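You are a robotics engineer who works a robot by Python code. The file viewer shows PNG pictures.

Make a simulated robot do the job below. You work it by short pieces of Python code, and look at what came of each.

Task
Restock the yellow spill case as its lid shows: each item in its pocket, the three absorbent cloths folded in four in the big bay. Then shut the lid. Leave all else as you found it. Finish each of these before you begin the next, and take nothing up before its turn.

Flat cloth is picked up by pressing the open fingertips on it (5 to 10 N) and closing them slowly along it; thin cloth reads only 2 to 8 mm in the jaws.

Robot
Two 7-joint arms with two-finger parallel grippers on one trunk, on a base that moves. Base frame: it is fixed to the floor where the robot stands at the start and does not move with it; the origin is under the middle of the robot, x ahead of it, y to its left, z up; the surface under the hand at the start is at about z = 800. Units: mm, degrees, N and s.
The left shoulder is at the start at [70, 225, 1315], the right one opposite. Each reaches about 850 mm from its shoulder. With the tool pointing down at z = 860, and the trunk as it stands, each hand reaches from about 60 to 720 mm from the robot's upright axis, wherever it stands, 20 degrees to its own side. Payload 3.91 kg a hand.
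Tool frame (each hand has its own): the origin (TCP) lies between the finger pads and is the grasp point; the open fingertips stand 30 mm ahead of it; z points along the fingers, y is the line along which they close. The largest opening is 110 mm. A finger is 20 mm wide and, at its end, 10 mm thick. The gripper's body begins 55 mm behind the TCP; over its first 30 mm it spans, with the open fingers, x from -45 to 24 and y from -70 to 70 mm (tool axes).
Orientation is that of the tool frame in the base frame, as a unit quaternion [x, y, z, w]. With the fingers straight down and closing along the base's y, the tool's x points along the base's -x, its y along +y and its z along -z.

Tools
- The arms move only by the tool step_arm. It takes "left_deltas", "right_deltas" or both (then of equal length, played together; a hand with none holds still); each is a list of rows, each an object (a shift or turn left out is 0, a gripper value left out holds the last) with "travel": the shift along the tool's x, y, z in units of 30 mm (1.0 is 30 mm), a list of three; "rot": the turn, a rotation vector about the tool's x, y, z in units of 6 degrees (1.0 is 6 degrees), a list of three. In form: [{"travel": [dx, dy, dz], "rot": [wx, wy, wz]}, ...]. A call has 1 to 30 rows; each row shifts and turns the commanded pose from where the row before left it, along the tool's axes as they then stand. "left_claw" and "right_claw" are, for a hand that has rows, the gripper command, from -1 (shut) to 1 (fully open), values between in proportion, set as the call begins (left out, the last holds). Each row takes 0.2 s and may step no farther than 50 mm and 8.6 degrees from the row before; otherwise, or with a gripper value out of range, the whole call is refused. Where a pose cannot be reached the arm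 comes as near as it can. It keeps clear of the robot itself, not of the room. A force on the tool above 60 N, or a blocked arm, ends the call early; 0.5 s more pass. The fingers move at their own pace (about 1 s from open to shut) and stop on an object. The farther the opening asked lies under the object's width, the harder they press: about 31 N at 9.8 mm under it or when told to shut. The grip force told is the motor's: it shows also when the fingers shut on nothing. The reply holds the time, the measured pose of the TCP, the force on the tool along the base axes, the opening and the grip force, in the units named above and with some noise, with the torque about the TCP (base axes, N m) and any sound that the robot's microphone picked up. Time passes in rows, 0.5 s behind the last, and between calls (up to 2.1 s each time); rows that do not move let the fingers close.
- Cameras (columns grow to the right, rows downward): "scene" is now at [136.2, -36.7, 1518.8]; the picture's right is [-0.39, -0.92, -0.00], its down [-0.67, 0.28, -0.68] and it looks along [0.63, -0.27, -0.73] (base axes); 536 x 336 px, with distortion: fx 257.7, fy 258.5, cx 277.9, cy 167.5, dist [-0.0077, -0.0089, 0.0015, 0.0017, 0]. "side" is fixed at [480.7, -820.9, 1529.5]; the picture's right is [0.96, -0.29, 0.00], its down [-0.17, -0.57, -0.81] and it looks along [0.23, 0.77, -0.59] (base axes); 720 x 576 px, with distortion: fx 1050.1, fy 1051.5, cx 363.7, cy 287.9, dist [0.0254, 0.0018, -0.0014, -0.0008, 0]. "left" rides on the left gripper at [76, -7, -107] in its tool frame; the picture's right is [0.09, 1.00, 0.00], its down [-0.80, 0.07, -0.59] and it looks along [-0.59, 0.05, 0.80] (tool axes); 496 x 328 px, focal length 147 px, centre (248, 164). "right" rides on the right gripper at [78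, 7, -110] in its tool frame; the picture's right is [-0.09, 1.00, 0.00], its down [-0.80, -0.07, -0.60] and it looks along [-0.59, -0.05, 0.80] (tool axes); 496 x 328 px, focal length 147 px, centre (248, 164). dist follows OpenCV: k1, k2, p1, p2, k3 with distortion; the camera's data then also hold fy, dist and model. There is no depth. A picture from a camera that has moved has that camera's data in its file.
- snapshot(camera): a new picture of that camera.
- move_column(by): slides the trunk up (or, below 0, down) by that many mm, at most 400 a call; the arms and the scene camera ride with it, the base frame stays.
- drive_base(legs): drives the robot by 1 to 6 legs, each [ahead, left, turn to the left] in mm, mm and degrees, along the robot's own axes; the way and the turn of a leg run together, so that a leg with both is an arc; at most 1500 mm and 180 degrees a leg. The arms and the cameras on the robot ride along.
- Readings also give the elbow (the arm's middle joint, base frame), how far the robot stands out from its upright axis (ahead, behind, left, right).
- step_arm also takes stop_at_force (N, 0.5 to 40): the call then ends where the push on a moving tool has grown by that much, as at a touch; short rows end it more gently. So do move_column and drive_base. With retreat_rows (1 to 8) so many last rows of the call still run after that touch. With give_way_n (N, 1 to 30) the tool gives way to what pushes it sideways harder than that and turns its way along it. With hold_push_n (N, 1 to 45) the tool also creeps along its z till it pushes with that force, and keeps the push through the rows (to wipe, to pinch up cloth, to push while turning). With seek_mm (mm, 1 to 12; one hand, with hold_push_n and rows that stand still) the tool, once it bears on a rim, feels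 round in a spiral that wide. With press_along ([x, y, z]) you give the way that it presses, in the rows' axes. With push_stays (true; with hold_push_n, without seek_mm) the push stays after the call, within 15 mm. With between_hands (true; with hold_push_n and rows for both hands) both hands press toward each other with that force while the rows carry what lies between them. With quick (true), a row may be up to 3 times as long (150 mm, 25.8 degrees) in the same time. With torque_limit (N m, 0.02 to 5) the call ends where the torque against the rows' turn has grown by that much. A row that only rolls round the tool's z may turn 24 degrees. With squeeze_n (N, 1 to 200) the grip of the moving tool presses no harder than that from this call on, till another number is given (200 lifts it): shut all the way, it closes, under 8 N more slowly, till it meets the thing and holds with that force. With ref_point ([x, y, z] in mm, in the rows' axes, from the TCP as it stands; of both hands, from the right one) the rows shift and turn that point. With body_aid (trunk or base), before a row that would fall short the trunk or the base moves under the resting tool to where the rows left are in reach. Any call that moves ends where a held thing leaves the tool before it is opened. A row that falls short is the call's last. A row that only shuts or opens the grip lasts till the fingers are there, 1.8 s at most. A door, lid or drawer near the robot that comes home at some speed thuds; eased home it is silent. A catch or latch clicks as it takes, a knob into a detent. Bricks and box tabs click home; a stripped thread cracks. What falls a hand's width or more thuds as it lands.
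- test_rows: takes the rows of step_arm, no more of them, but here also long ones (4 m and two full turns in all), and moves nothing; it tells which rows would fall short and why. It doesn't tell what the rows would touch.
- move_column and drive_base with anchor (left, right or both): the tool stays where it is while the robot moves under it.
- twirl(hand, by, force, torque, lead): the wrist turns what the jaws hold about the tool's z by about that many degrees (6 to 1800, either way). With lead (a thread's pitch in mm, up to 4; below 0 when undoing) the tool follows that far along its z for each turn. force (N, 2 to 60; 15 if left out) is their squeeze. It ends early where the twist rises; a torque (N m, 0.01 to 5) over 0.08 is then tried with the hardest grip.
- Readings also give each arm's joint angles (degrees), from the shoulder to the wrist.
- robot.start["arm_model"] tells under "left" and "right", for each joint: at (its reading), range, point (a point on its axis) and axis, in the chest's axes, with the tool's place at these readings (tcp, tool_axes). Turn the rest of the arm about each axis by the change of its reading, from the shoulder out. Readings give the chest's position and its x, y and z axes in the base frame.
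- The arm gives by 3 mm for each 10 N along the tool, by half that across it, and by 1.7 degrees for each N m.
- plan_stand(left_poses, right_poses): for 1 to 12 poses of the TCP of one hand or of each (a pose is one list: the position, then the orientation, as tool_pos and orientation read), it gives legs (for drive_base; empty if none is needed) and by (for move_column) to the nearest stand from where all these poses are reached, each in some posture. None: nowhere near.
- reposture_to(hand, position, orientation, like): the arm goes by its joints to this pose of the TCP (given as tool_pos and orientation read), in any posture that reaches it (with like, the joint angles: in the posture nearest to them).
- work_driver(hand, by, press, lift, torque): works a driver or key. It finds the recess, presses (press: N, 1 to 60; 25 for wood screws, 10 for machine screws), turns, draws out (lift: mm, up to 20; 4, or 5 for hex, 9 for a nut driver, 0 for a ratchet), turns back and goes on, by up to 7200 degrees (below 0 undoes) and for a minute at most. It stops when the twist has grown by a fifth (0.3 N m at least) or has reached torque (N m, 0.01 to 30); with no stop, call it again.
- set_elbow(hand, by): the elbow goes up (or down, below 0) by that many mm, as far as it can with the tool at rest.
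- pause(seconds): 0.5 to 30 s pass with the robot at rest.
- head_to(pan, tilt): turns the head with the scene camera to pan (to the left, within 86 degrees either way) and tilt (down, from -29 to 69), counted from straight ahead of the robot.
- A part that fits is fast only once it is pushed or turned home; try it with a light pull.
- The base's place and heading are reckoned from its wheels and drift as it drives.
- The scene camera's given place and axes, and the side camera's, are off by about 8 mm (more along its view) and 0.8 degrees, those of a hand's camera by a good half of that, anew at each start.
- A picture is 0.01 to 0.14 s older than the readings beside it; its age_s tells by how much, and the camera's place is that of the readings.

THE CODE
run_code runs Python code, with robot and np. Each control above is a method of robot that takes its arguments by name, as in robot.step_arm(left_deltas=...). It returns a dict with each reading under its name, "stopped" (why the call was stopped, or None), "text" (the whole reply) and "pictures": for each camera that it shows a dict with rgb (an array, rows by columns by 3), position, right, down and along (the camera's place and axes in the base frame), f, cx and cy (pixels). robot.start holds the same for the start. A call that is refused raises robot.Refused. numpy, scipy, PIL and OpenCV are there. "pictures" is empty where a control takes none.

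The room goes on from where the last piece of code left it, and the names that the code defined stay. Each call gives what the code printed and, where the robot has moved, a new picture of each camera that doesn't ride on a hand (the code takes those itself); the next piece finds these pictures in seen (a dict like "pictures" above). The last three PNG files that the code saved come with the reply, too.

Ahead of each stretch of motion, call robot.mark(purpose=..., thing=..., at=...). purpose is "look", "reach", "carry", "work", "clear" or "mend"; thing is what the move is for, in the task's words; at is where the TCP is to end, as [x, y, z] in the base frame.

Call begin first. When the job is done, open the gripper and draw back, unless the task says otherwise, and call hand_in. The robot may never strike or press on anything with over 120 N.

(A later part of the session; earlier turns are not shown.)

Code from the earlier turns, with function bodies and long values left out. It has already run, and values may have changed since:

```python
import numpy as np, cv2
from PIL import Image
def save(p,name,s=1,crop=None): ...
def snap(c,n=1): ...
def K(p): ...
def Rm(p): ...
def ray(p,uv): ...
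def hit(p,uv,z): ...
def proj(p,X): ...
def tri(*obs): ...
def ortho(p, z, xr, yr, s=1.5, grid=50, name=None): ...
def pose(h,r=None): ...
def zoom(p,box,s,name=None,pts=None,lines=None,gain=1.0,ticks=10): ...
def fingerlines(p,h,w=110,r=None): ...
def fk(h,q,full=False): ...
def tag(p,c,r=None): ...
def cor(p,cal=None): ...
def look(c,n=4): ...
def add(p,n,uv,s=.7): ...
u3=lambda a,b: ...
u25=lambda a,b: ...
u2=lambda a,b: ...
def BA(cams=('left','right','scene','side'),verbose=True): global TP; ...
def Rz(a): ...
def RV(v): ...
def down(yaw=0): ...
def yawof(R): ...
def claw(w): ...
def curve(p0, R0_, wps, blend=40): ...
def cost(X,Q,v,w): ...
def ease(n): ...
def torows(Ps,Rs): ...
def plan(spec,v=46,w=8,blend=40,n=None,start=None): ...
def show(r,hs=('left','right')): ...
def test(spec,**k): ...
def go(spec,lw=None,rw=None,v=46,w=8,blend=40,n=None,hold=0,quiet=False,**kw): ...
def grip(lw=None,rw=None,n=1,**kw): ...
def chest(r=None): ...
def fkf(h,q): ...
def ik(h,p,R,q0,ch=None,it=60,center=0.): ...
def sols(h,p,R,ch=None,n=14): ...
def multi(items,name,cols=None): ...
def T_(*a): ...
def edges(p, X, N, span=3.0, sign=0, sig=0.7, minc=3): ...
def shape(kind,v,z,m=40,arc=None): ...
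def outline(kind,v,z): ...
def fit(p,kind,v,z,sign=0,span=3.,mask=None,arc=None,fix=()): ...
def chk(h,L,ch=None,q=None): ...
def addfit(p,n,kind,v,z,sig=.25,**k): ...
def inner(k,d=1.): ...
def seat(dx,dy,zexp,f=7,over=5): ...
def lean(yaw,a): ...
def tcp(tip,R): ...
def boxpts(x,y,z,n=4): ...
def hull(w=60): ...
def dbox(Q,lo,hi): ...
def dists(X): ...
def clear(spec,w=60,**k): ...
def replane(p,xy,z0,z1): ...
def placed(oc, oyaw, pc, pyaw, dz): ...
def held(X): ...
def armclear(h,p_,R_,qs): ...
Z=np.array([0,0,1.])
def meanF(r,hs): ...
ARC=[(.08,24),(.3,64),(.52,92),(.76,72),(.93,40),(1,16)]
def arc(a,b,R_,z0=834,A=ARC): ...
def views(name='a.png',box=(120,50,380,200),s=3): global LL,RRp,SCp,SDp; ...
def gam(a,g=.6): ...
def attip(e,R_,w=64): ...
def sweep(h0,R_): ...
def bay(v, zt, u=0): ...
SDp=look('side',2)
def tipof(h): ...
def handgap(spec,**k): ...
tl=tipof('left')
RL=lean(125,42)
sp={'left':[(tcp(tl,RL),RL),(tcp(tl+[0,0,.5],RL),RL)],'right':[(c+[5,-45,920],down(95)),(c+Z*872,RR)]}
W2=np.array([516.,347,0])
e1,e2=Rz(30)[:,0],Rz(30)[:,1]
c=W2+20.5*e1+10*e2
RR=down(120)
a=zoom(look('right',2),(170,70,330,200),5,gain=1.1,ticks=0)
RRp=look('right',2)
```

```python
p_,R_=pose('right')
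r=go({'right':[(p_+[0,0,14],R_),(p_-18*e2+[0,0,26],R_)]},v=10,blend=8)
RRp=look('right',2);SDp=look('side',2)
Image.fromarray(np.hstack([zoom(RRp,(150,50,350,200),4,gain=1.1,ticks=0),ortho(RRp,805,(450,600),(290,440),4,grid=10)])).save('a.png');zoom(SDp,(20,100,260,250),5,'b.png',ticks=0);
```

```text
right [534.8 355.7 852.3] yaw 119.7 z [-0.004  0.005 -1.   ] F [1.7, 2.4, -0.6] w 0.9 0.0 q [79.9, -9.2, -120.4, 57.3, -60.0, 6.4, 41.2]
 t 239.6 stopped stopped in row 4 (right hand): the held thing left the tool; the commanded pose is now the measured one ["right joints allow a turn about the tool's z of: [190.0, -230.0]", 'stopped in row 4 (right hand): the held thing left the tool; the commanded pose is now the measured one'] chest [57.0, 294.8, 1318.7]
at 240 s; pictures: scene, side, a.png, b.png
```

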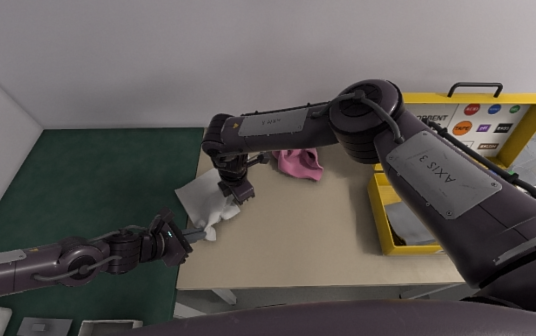

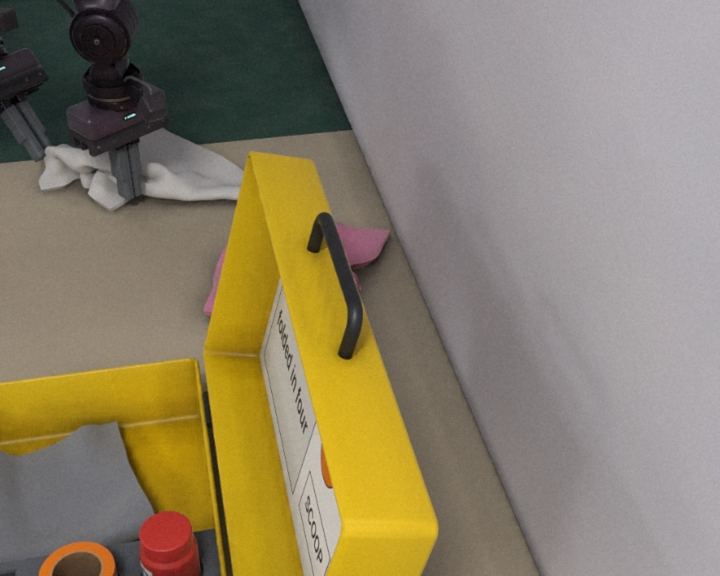

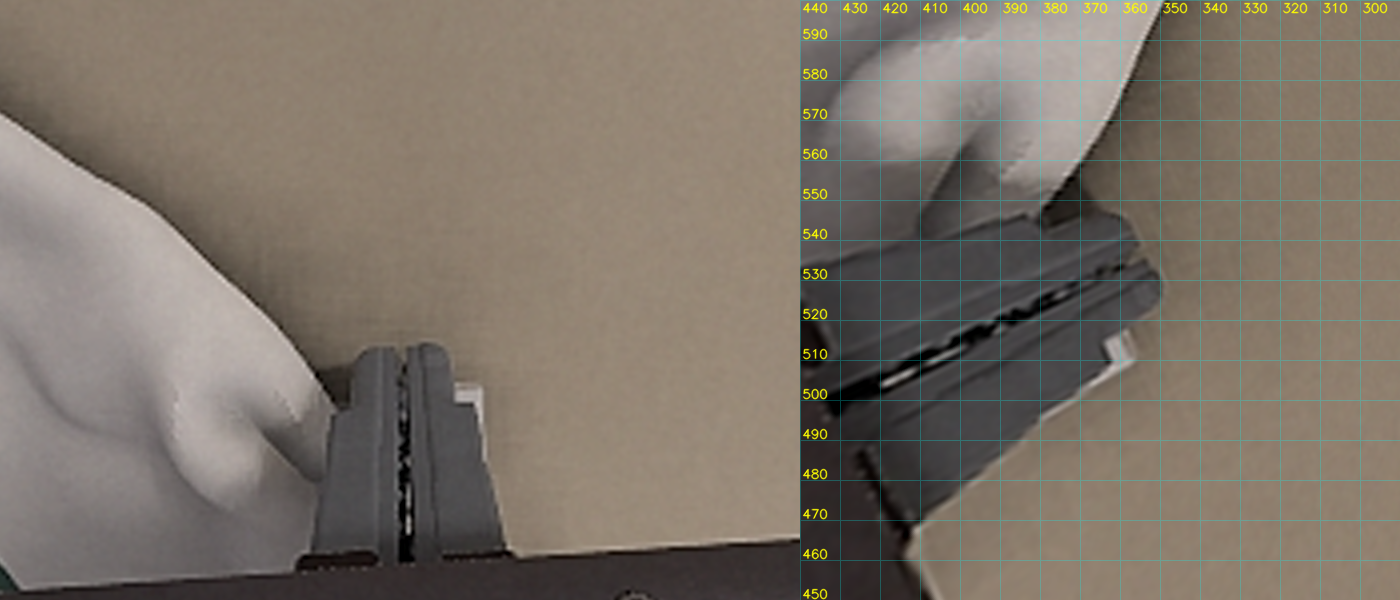

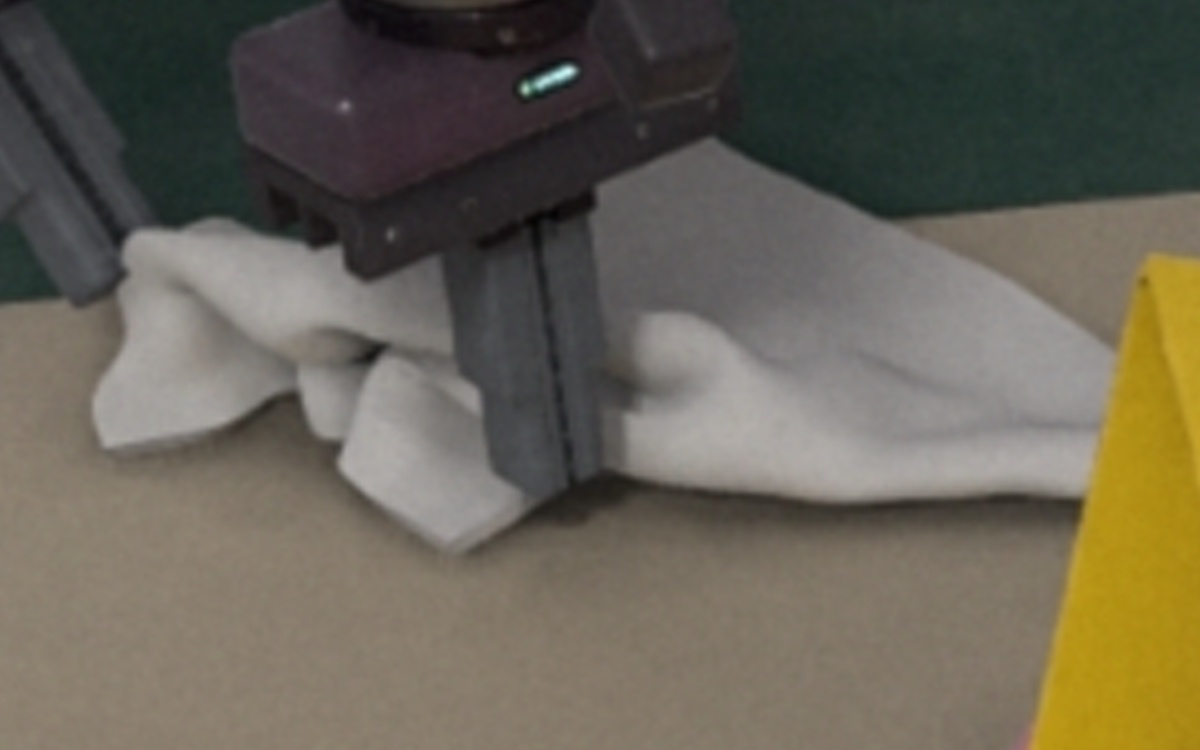

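```python
W2=np.array([510.,356,0]);c=W2+11*e1+11*e2
robot.mark(purpose='work',thing='white absorbent cloth: slide the corner out',at=[452,240,834])
go({'right':[(c+Z*852,RR),(c+Z*836,RR)]},v=12,blend=6)
p_,R_=pose('right')
r=go({'right':[(p_,R_),(p_+[0,-.5,0],R_),((490,310,p_[2]),down(108)),((452,240,p_[2]),down(95))]},v=14,hold_push_n=5)
views(box=(100,0,420,200),s=2.4);zoom(SDp,(0,70,330,300),4,'b.png',ticks=0)
```

```text
right [514.1 371.5 836.2] yaw 120.2 z [ 0. -0. -1.] F [-1.1, 0.4, 0.5] w 0.9 0.0 q [77.3, -11.5, -120.8, 56.7, -59.5, 4.0, 42.7]
 t 240.9 stopped None ["right joints allow a turn about the tool's z of: [180.0, -230.0]"] chest [56.7, 295.1, 1318.8]
right [451.7 239.8 834.2] yaw 95.1 z [ 0.003  0.006 -1.   ] F [2.5, 2.3, 3.6] w 0.9 0.4 q [76.5, 18.0, -116.1, 91.0, -59.4, -13.5, 67.3]
 t 243.6 stopped None ["right joints allow a turn about the tool's z of: [120.0, -260.0]"] chest [56.1, 293.9, 1318.8]
at 244 s; pictures: scene, side, a.png, b.png
```

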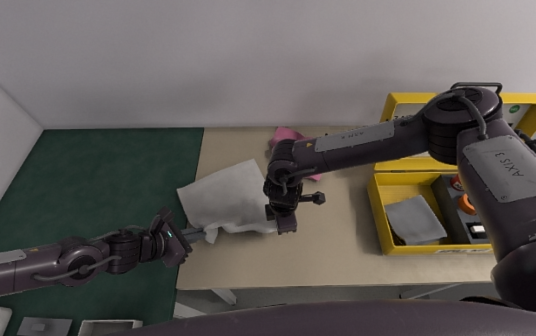

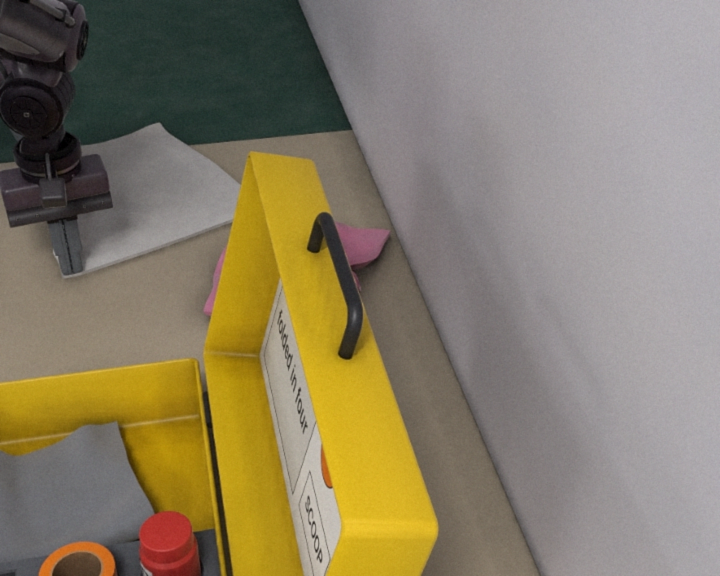

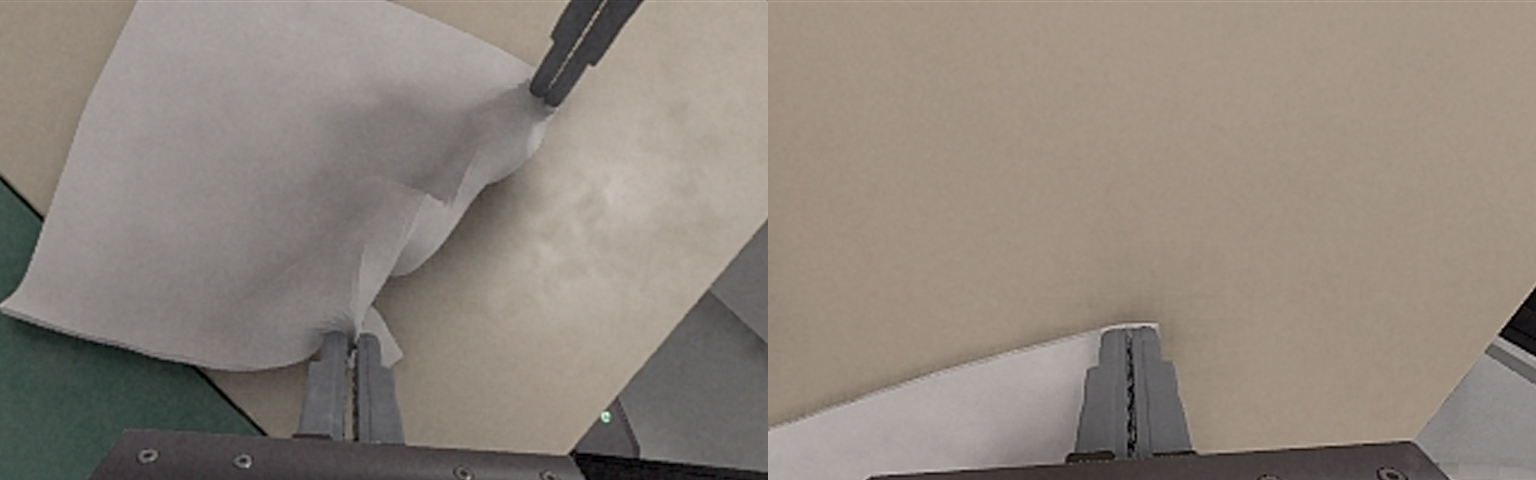

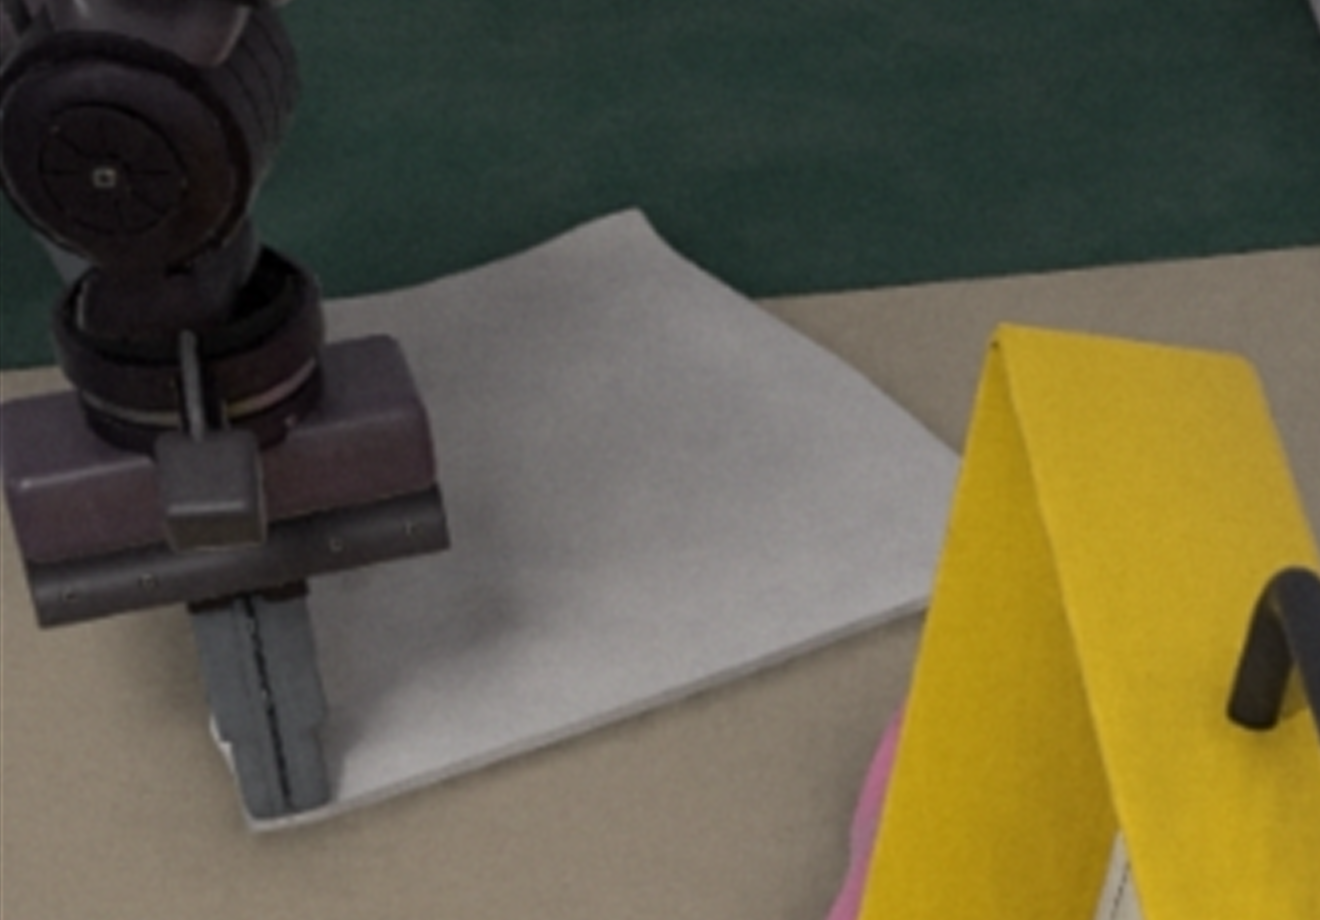

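```python
RL=lean(107,8)
robot.mark(purpose='work',thing='white absorbent cloth: pull it flat',at=[412,484,850])
go({'left':[(tcp((415,482,834),RL),RL),(tcp((411,485,820),RL),RL)]},v=14)
a=zoom(look('left',2),(100,0,420,200),2.4,gain=1.3,ticks=0)
grip(lw=38)
p_,R_=pose('left')
go({'left':[(p_+[0,0,25],R_),((385,480,905),down(107))]},v=25,blend=15)
LL=look('left',2);SCp=look('scene',4)
Image.fromarray(np.hstack([a,zoom(LL,(100,0,420,200),2.4,gain=1.3,ticks=0)])).save('a.png')
Image.fromarray(np.hstack([ortho(LL,805,(320,620),(220,560),2.4,grid=20),ortho(SCp,805,(320,620),(220,560),2.4,grid=20)])).save('b.png')
```

```text
left [409.7 489.3 850.1] yaw 107.3 z [ 0.045 -0.137 -0.99 ] F [-1.0, -2.1, 0.6] w 3.5 30.9 q [78.6, 53.6, -120.5, 112.4, -46.2, -17.9, -111.5]
 t 245.6 stopped None ["left joints allow a turn about the tool's z of: [70.0, -290.0]"] chest [56.7, 293.7, 1318.8]
left [410.2 488.6 850.3] yaw 107.0 z [ 0.043 -0.133 -0.99 ] F [-1.9, -0.8, 1.1] w 37.4 0.1 q [78.6, 53.3, -120.5, 112.3, -46.5, -17.9, -111.5]
 t 247.1 stopped None ["left joints allow a turn about the tool's z of: [70.0, -290.0]"] chest [56.7, 293.8, 1318.8]
left [385.5 479.5 905.2] yaw 107.1 z [-0.001 -0.002 -1.   ] F [-2.8, -0.9, -0.8] w 37.4 0.1 q [86.3, 48.9, -119.0, 121.4, -63.2, -18.2, -94.2]
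 t 248.3 stopped None ["left joints allow a turn about the tool's z of: [80.0, -270.0]"] chest [56.8, 293.4, 1318.9]
at 248 s; pictures: scene, side, a.png, b.png
```

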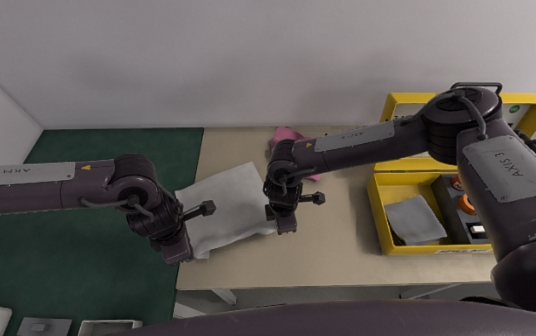

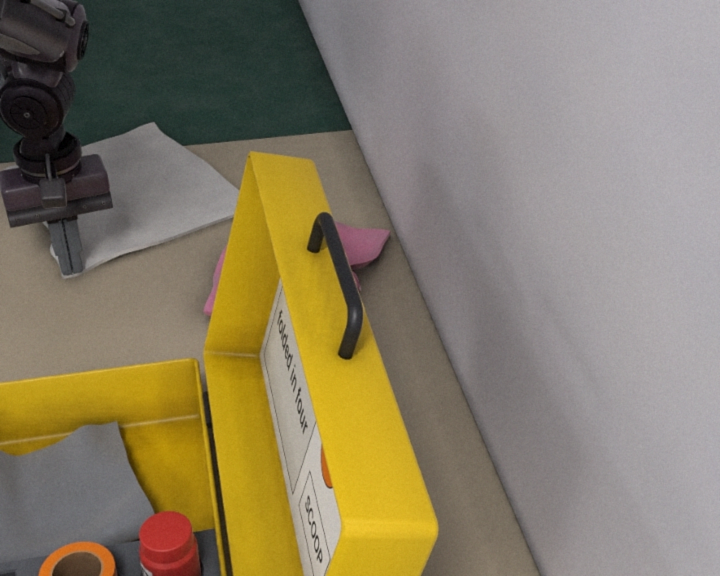

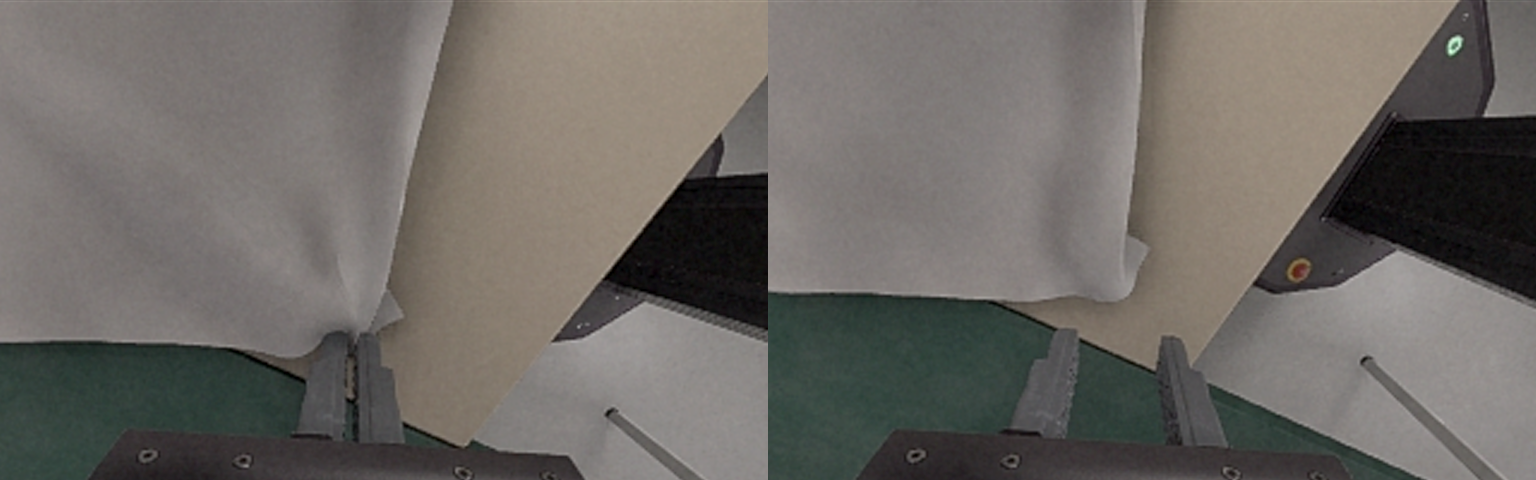

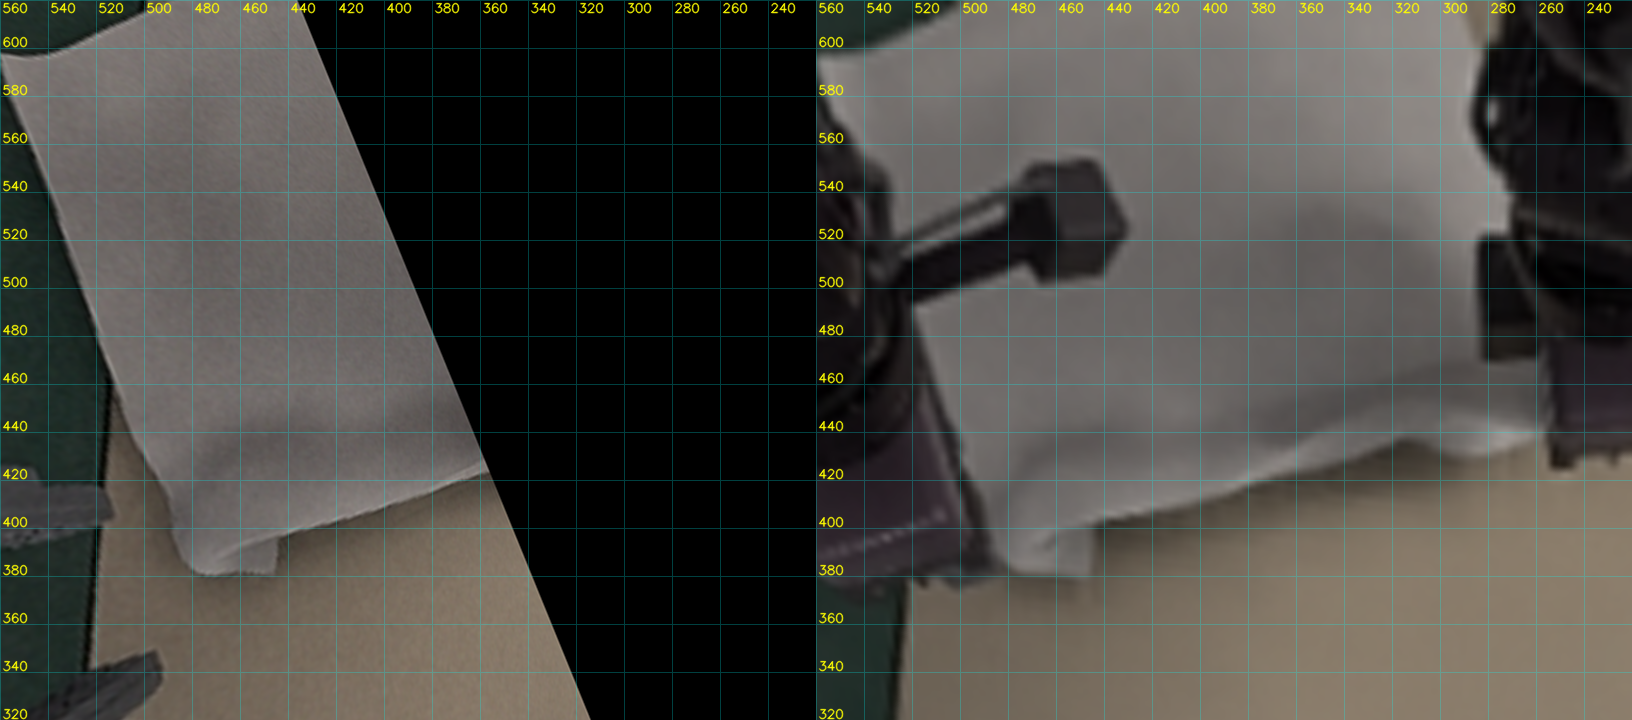

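```python
print(pose('left'),pose('right'))
SCp=look('scene'); SDp=look('side'); LL=look('left'); RRp=look('right')
ortho(SCp,803,(300,860),(40,600),1.6,grid=50,name='o_sc.png')
save(LL,'l.png',2); save(RRp,'r.png',2)
```

```text
(array([385.5, 479.5, 905.2]), array([[ 0.29380047, -0.95586603, -0.00118889],
       [-0.95586603, -0.29379847, -0.0016092 ],
       [ 0.00118889,  0.0016092 , -0.999998  ]])) (array([451.7, 239.7, 834.1]), array([[ 0.09046825, -0.99589859,  0.00122131],
       [-0.99589058, -0.09046225,  0.00430463],
       [-0.00417649, -0.00160573, -0.99998999]]))
at 248 s; pictures: o_sc.png, l.png, r.png
```

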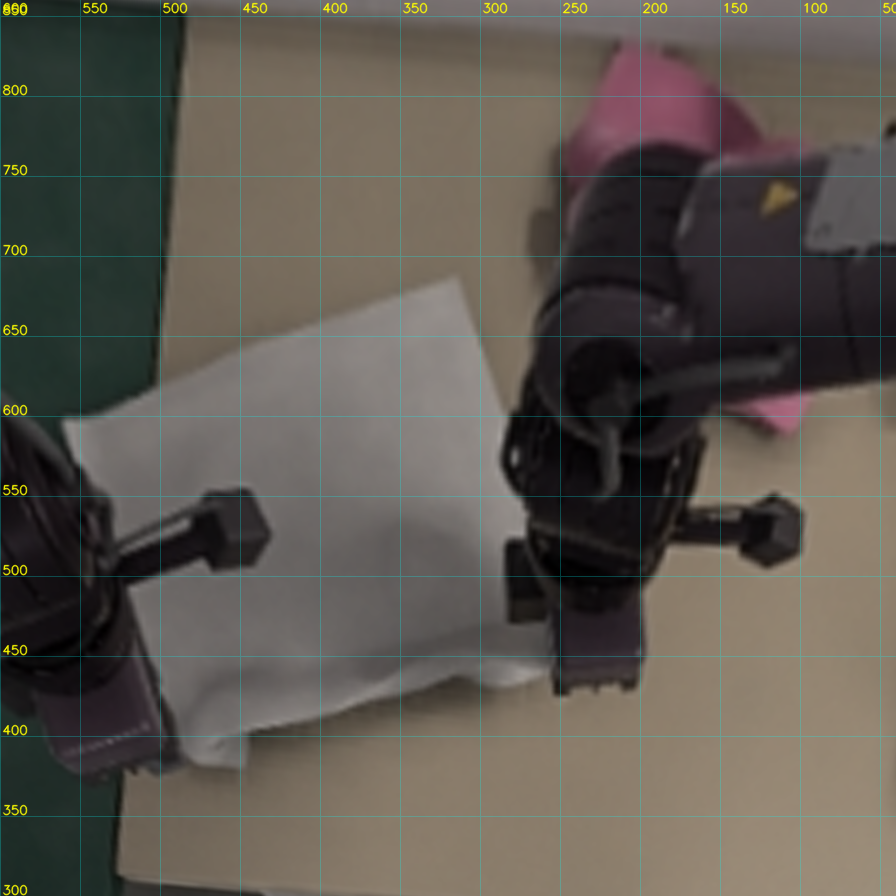

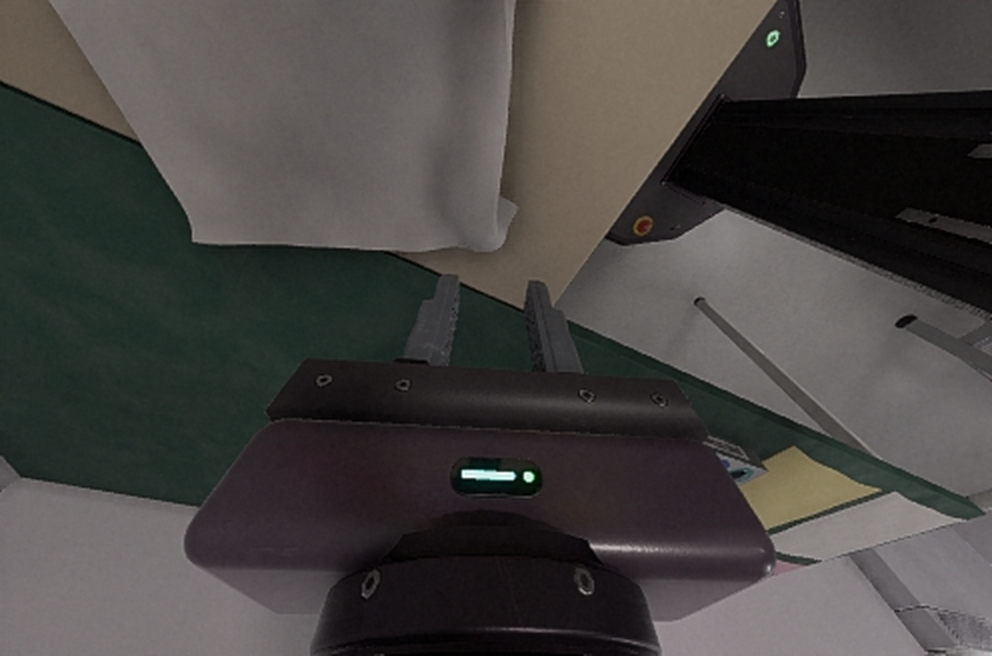

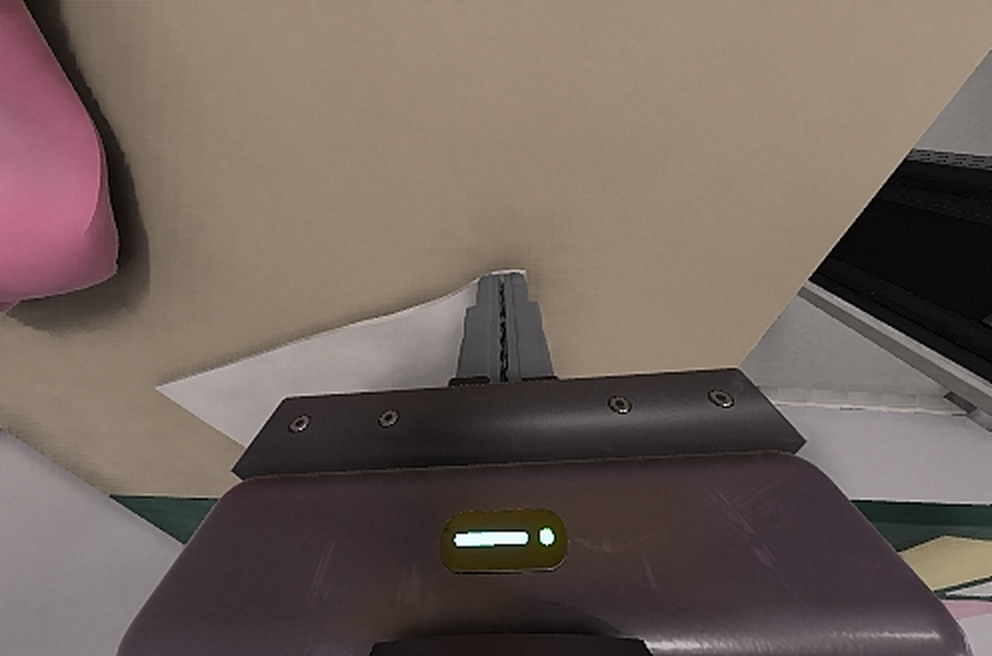

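```python
LL=look('left',6); SDp=look('side',6); SCp=look('scene',6)
zoom(LL,(190,0,290,140),7,'l.png',gain=1.4)
u=proj(SDp,np.array([400,440,805.]));print(u)
u=np.array(u).ravel()
zoom(SDp,(max(0,u[0]-70),max(0,u[1]-60),u[0]+150,u[1]+90),5,'s.png',gain=1.2)
ortho(SCp,805,(340,520),(220,540),3.2,grid=20,name='o_sc.png')
print(ARC)
```

```text
[ 20.32313853 186.34939122]
[(0.08, 24), (0.3, 64), (0.52, 92), (0.76, 72), (0.93, 40), (1, 16)]
at 248 s; pictures: l.png, s.png, o_sc.png
```

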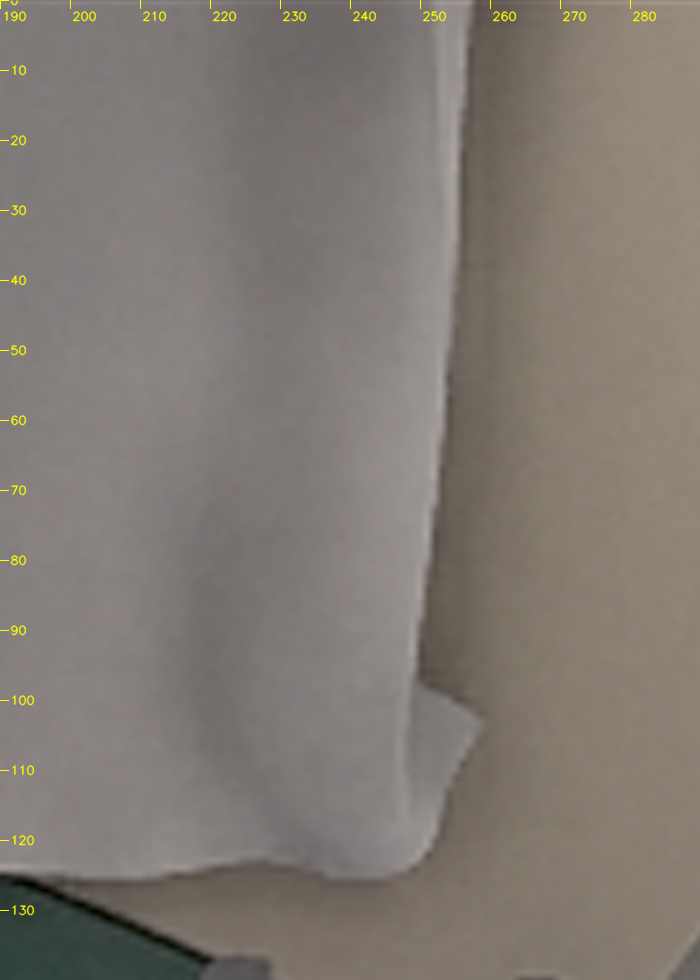

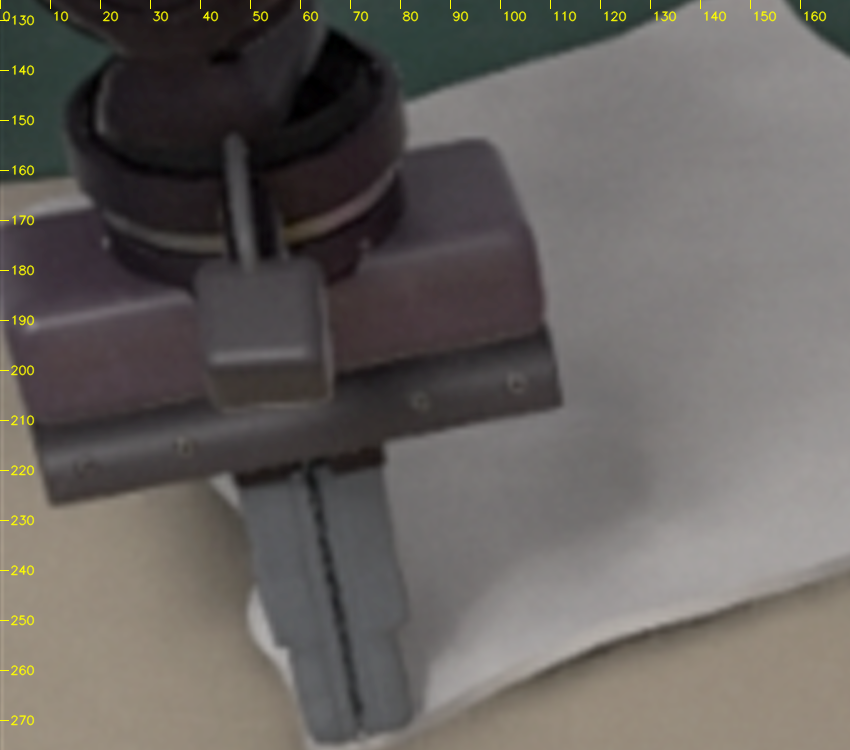

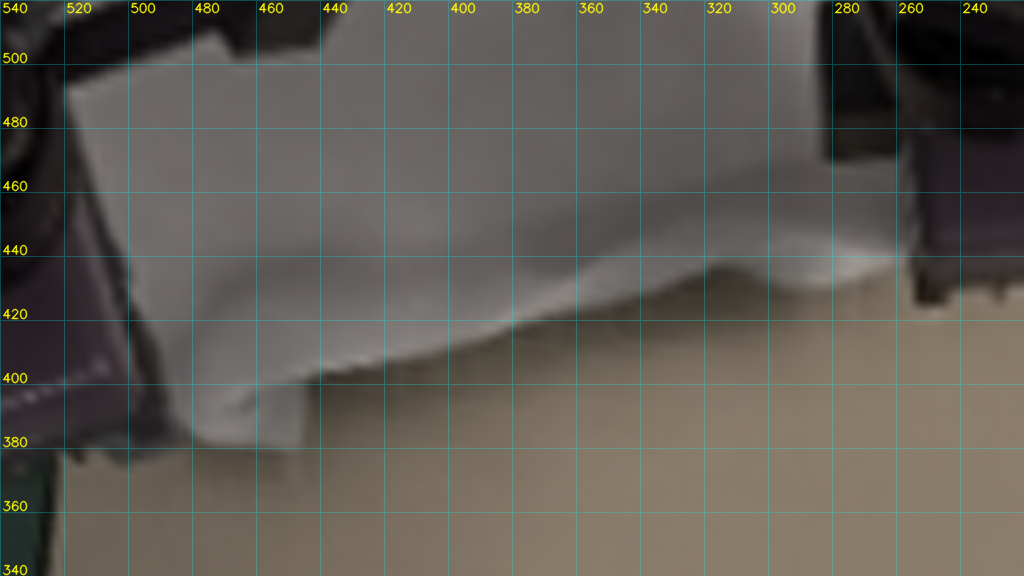

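```python
print(hit(LL,(258.7,103),806),hit(LL,(249,97.5),806), hit(LL,(248,110),820))
R0=down(172); 
spec={'left':[(np.array([378,456,868.]),down(155)),(np.array([380,452,850.]),R0),(np.array([384,452,835.]),R0)]}
print(test(spec))
robot.mark(purpose='reach',thing='white absorbent cloth',at=[384,452,835])
go(spec,lw=0,v=24,w=8,blend=12)
LL=look('left',4);SCp=look('scene',4)
zoom(LL,(190,70,310,170),7,'l.png',gain=1.4)
ortho(SCp,805,(320,520),(220,540),3.,grid=20,name='o_sc.png')
```

```text
[381.01811607 445.74376982 806.        ] [396.38933195 444.18968867 806.        ] [392.96799286 456.49457741 820.        ]
10 rows: every row is in reach
None
left [383.1 452.4 834.6] yaw 171.9 z [-0.002 -0.002 -1.   ] F [-1.5, -2.1, 1.9] w 0.0 21.0 q [71.0, 42.1, -113.8, 110.1, -59.2, -25.3, -34.2]
 t 250.8 stopped None ["left joints allow a turn about the tool's z of: [150.0, -220.0]"] chest [56.7, 293.4, 1318.1]
at 251 s; pictures: scene, side, l.png, o_sc.png
```

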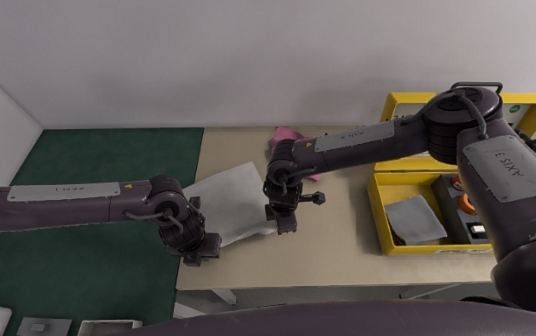

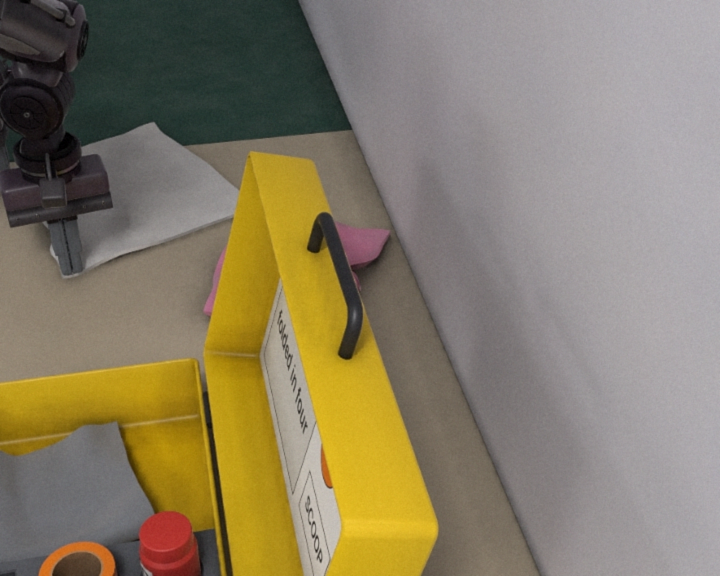

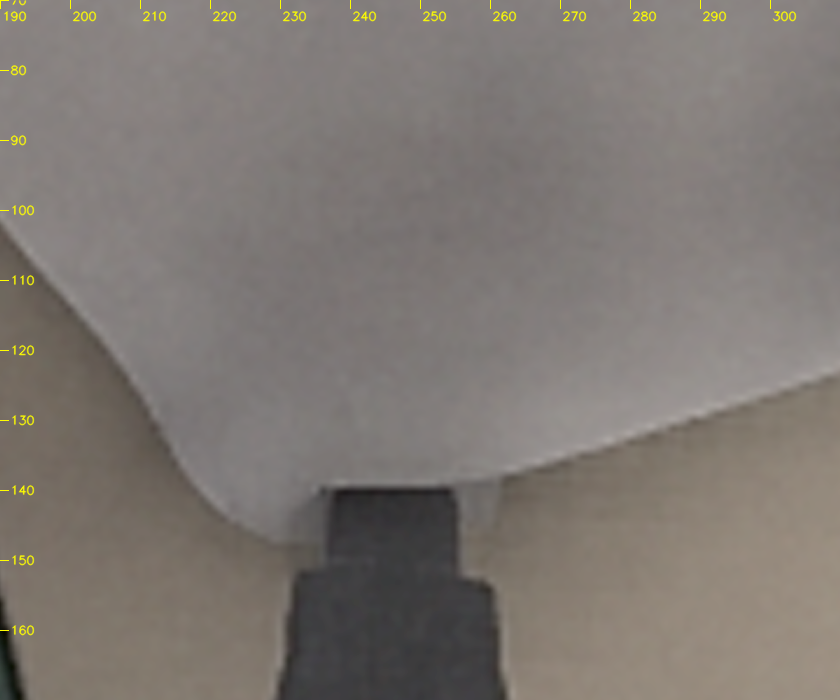

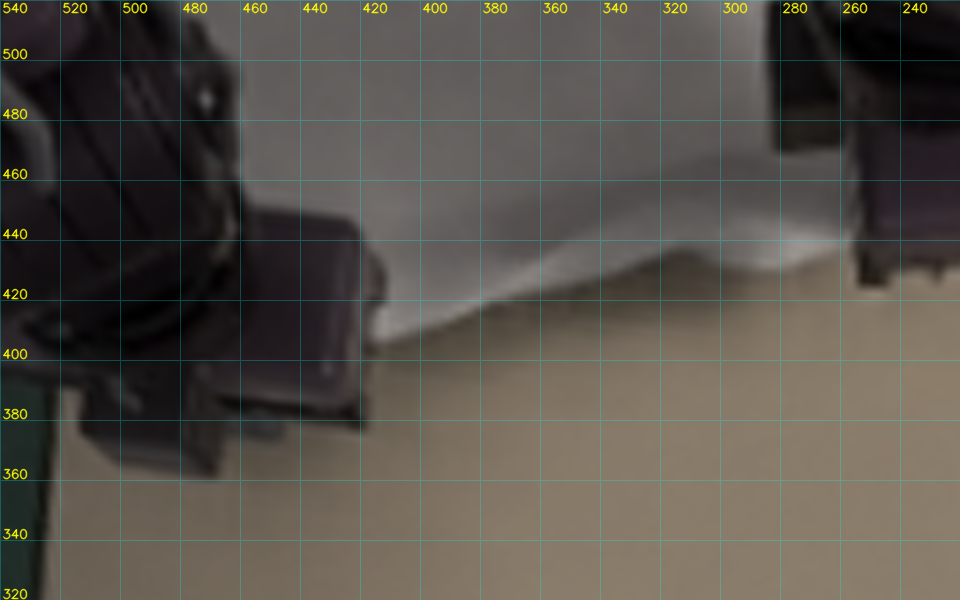

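```python
robot.mark(purpose='work',thing='white absorbent cloth',at=[352,478,834])
grip(lw=0,n=3,hold_push_n=5,push_stays=True)
z=pose('left')[0][2]
go({'left':[(np.array([366,462,z]),down(148)),(np.array([352,478,z]),down(115))]},v=10,w=6,blend=10,hold_push_n=5)
LL=look('left',4);SCp=look('scene',4)
zoom(LL,(130,0,370,180),4,'l.png',gain=1.4)
ortho(SCp,803,(300,720),(180,600),2.,grid=50,name='o_sc.png')
```

```text
left [383.5 452.1 833.9] yaw 171.9 z [-0.002 -0.002 -1.   ] F [-1.6, -1.7, 3.9] w 0.0 21.3 q [71.0, 42.0, -113.8, 110.0, -59.1, -25.3, -34.3]
 t 251.5 stopped None ["left joints allow a turn about the tool's z of: [150.0, -220.0]"] chest [56.6, 293.4, 1318.1]
left [352.5 477.2 833.4] yaw 115.0 z [ 0.008 -0.003 -1.   ] F [-0.2, -2.7, 4.8] w 0.0 21.3 q [76.6, 45.8, -124.5, 116.3, -52.0, -27.1, -91.1]
 t 254.2 stopped None ["left joints allow a turn about the tool's z of: [90.0, -280.0]"] chest [56.5, 293.3, 1318.1]
at 254 s; pictures: scene, side, l.png, o_sc.png
```

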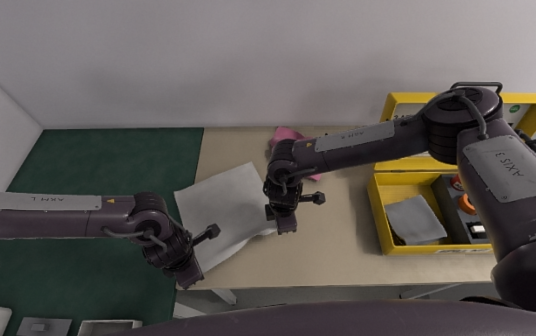

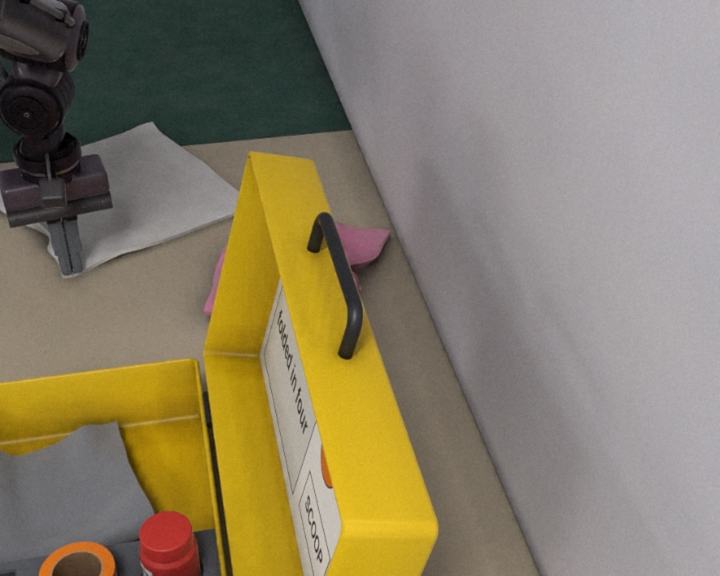

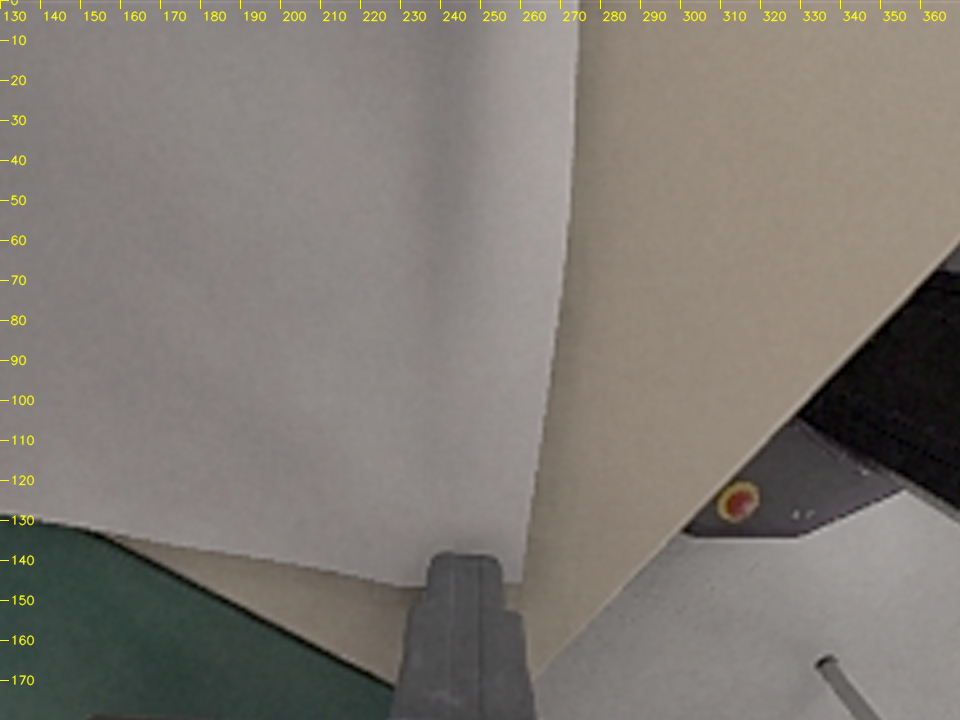

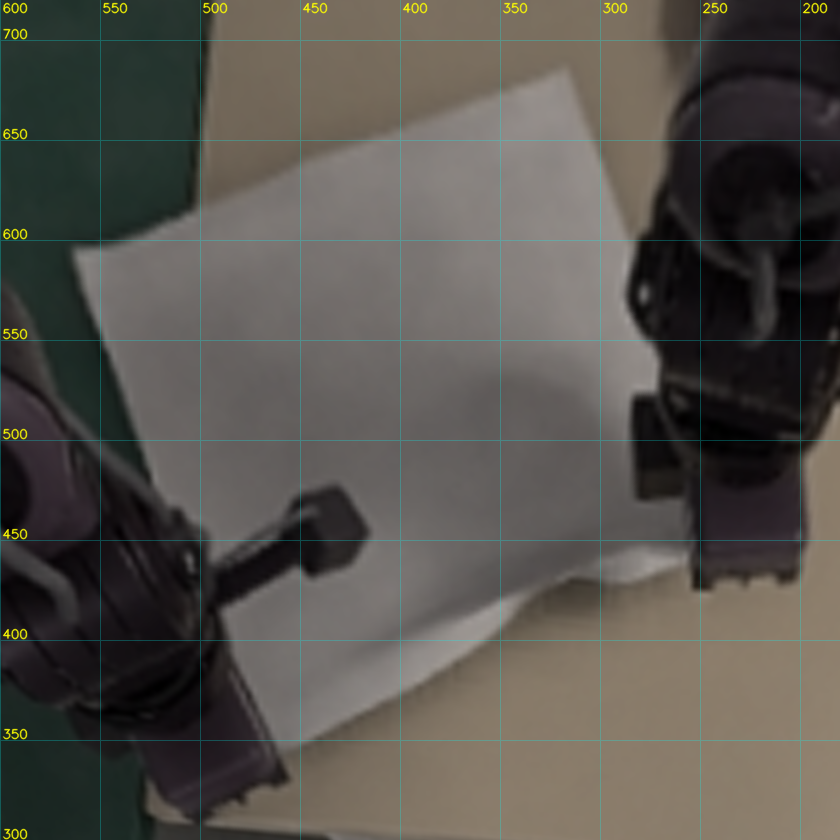

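```python
print(hit(LL,(260.5,146),804),hit(LL,(273,40),804),hit(LL,(170,136),804))
robot.mark(purpose='work',thing='white absorbent cloth',at=[443,227,834])
z=pose('right')[0][2]
go({'right':[(np.array([443,227,z]),down(110.5))]},v=8,w=6,hold_push_n=5)
RRp=look('right',4);SCp=look('scene',4)
zoom(RRp,(60,90,330,230),4,'r.png',gain=1.4)
ortho(SCp,803,(300,720),(180,600),2.,grid=50,name='o_sc.png')
```

```text
[339.37257021 468.70705517 804.        ] [381.4803284  386.04401936 804.        ] [431.57252165 507.69482945 804.        ]
right [443.  228.6 834.1] yaw 110.0 z [ 0.002  0.003 -1.   ] F [1.8, 4.3, 5.3] w 0.9 0.1 q [78.4, 19.2, -119.0, 94.1, -57.5, -13.4, 54.0]
 t 255.5 stopped None ["right joints allow a turn about the tool's z of: [130.0, -240.0]"] chest [56.3, 293.5, 1318.1]
at 256 s; pictures: scene, side, r.png, o_sc.png
```

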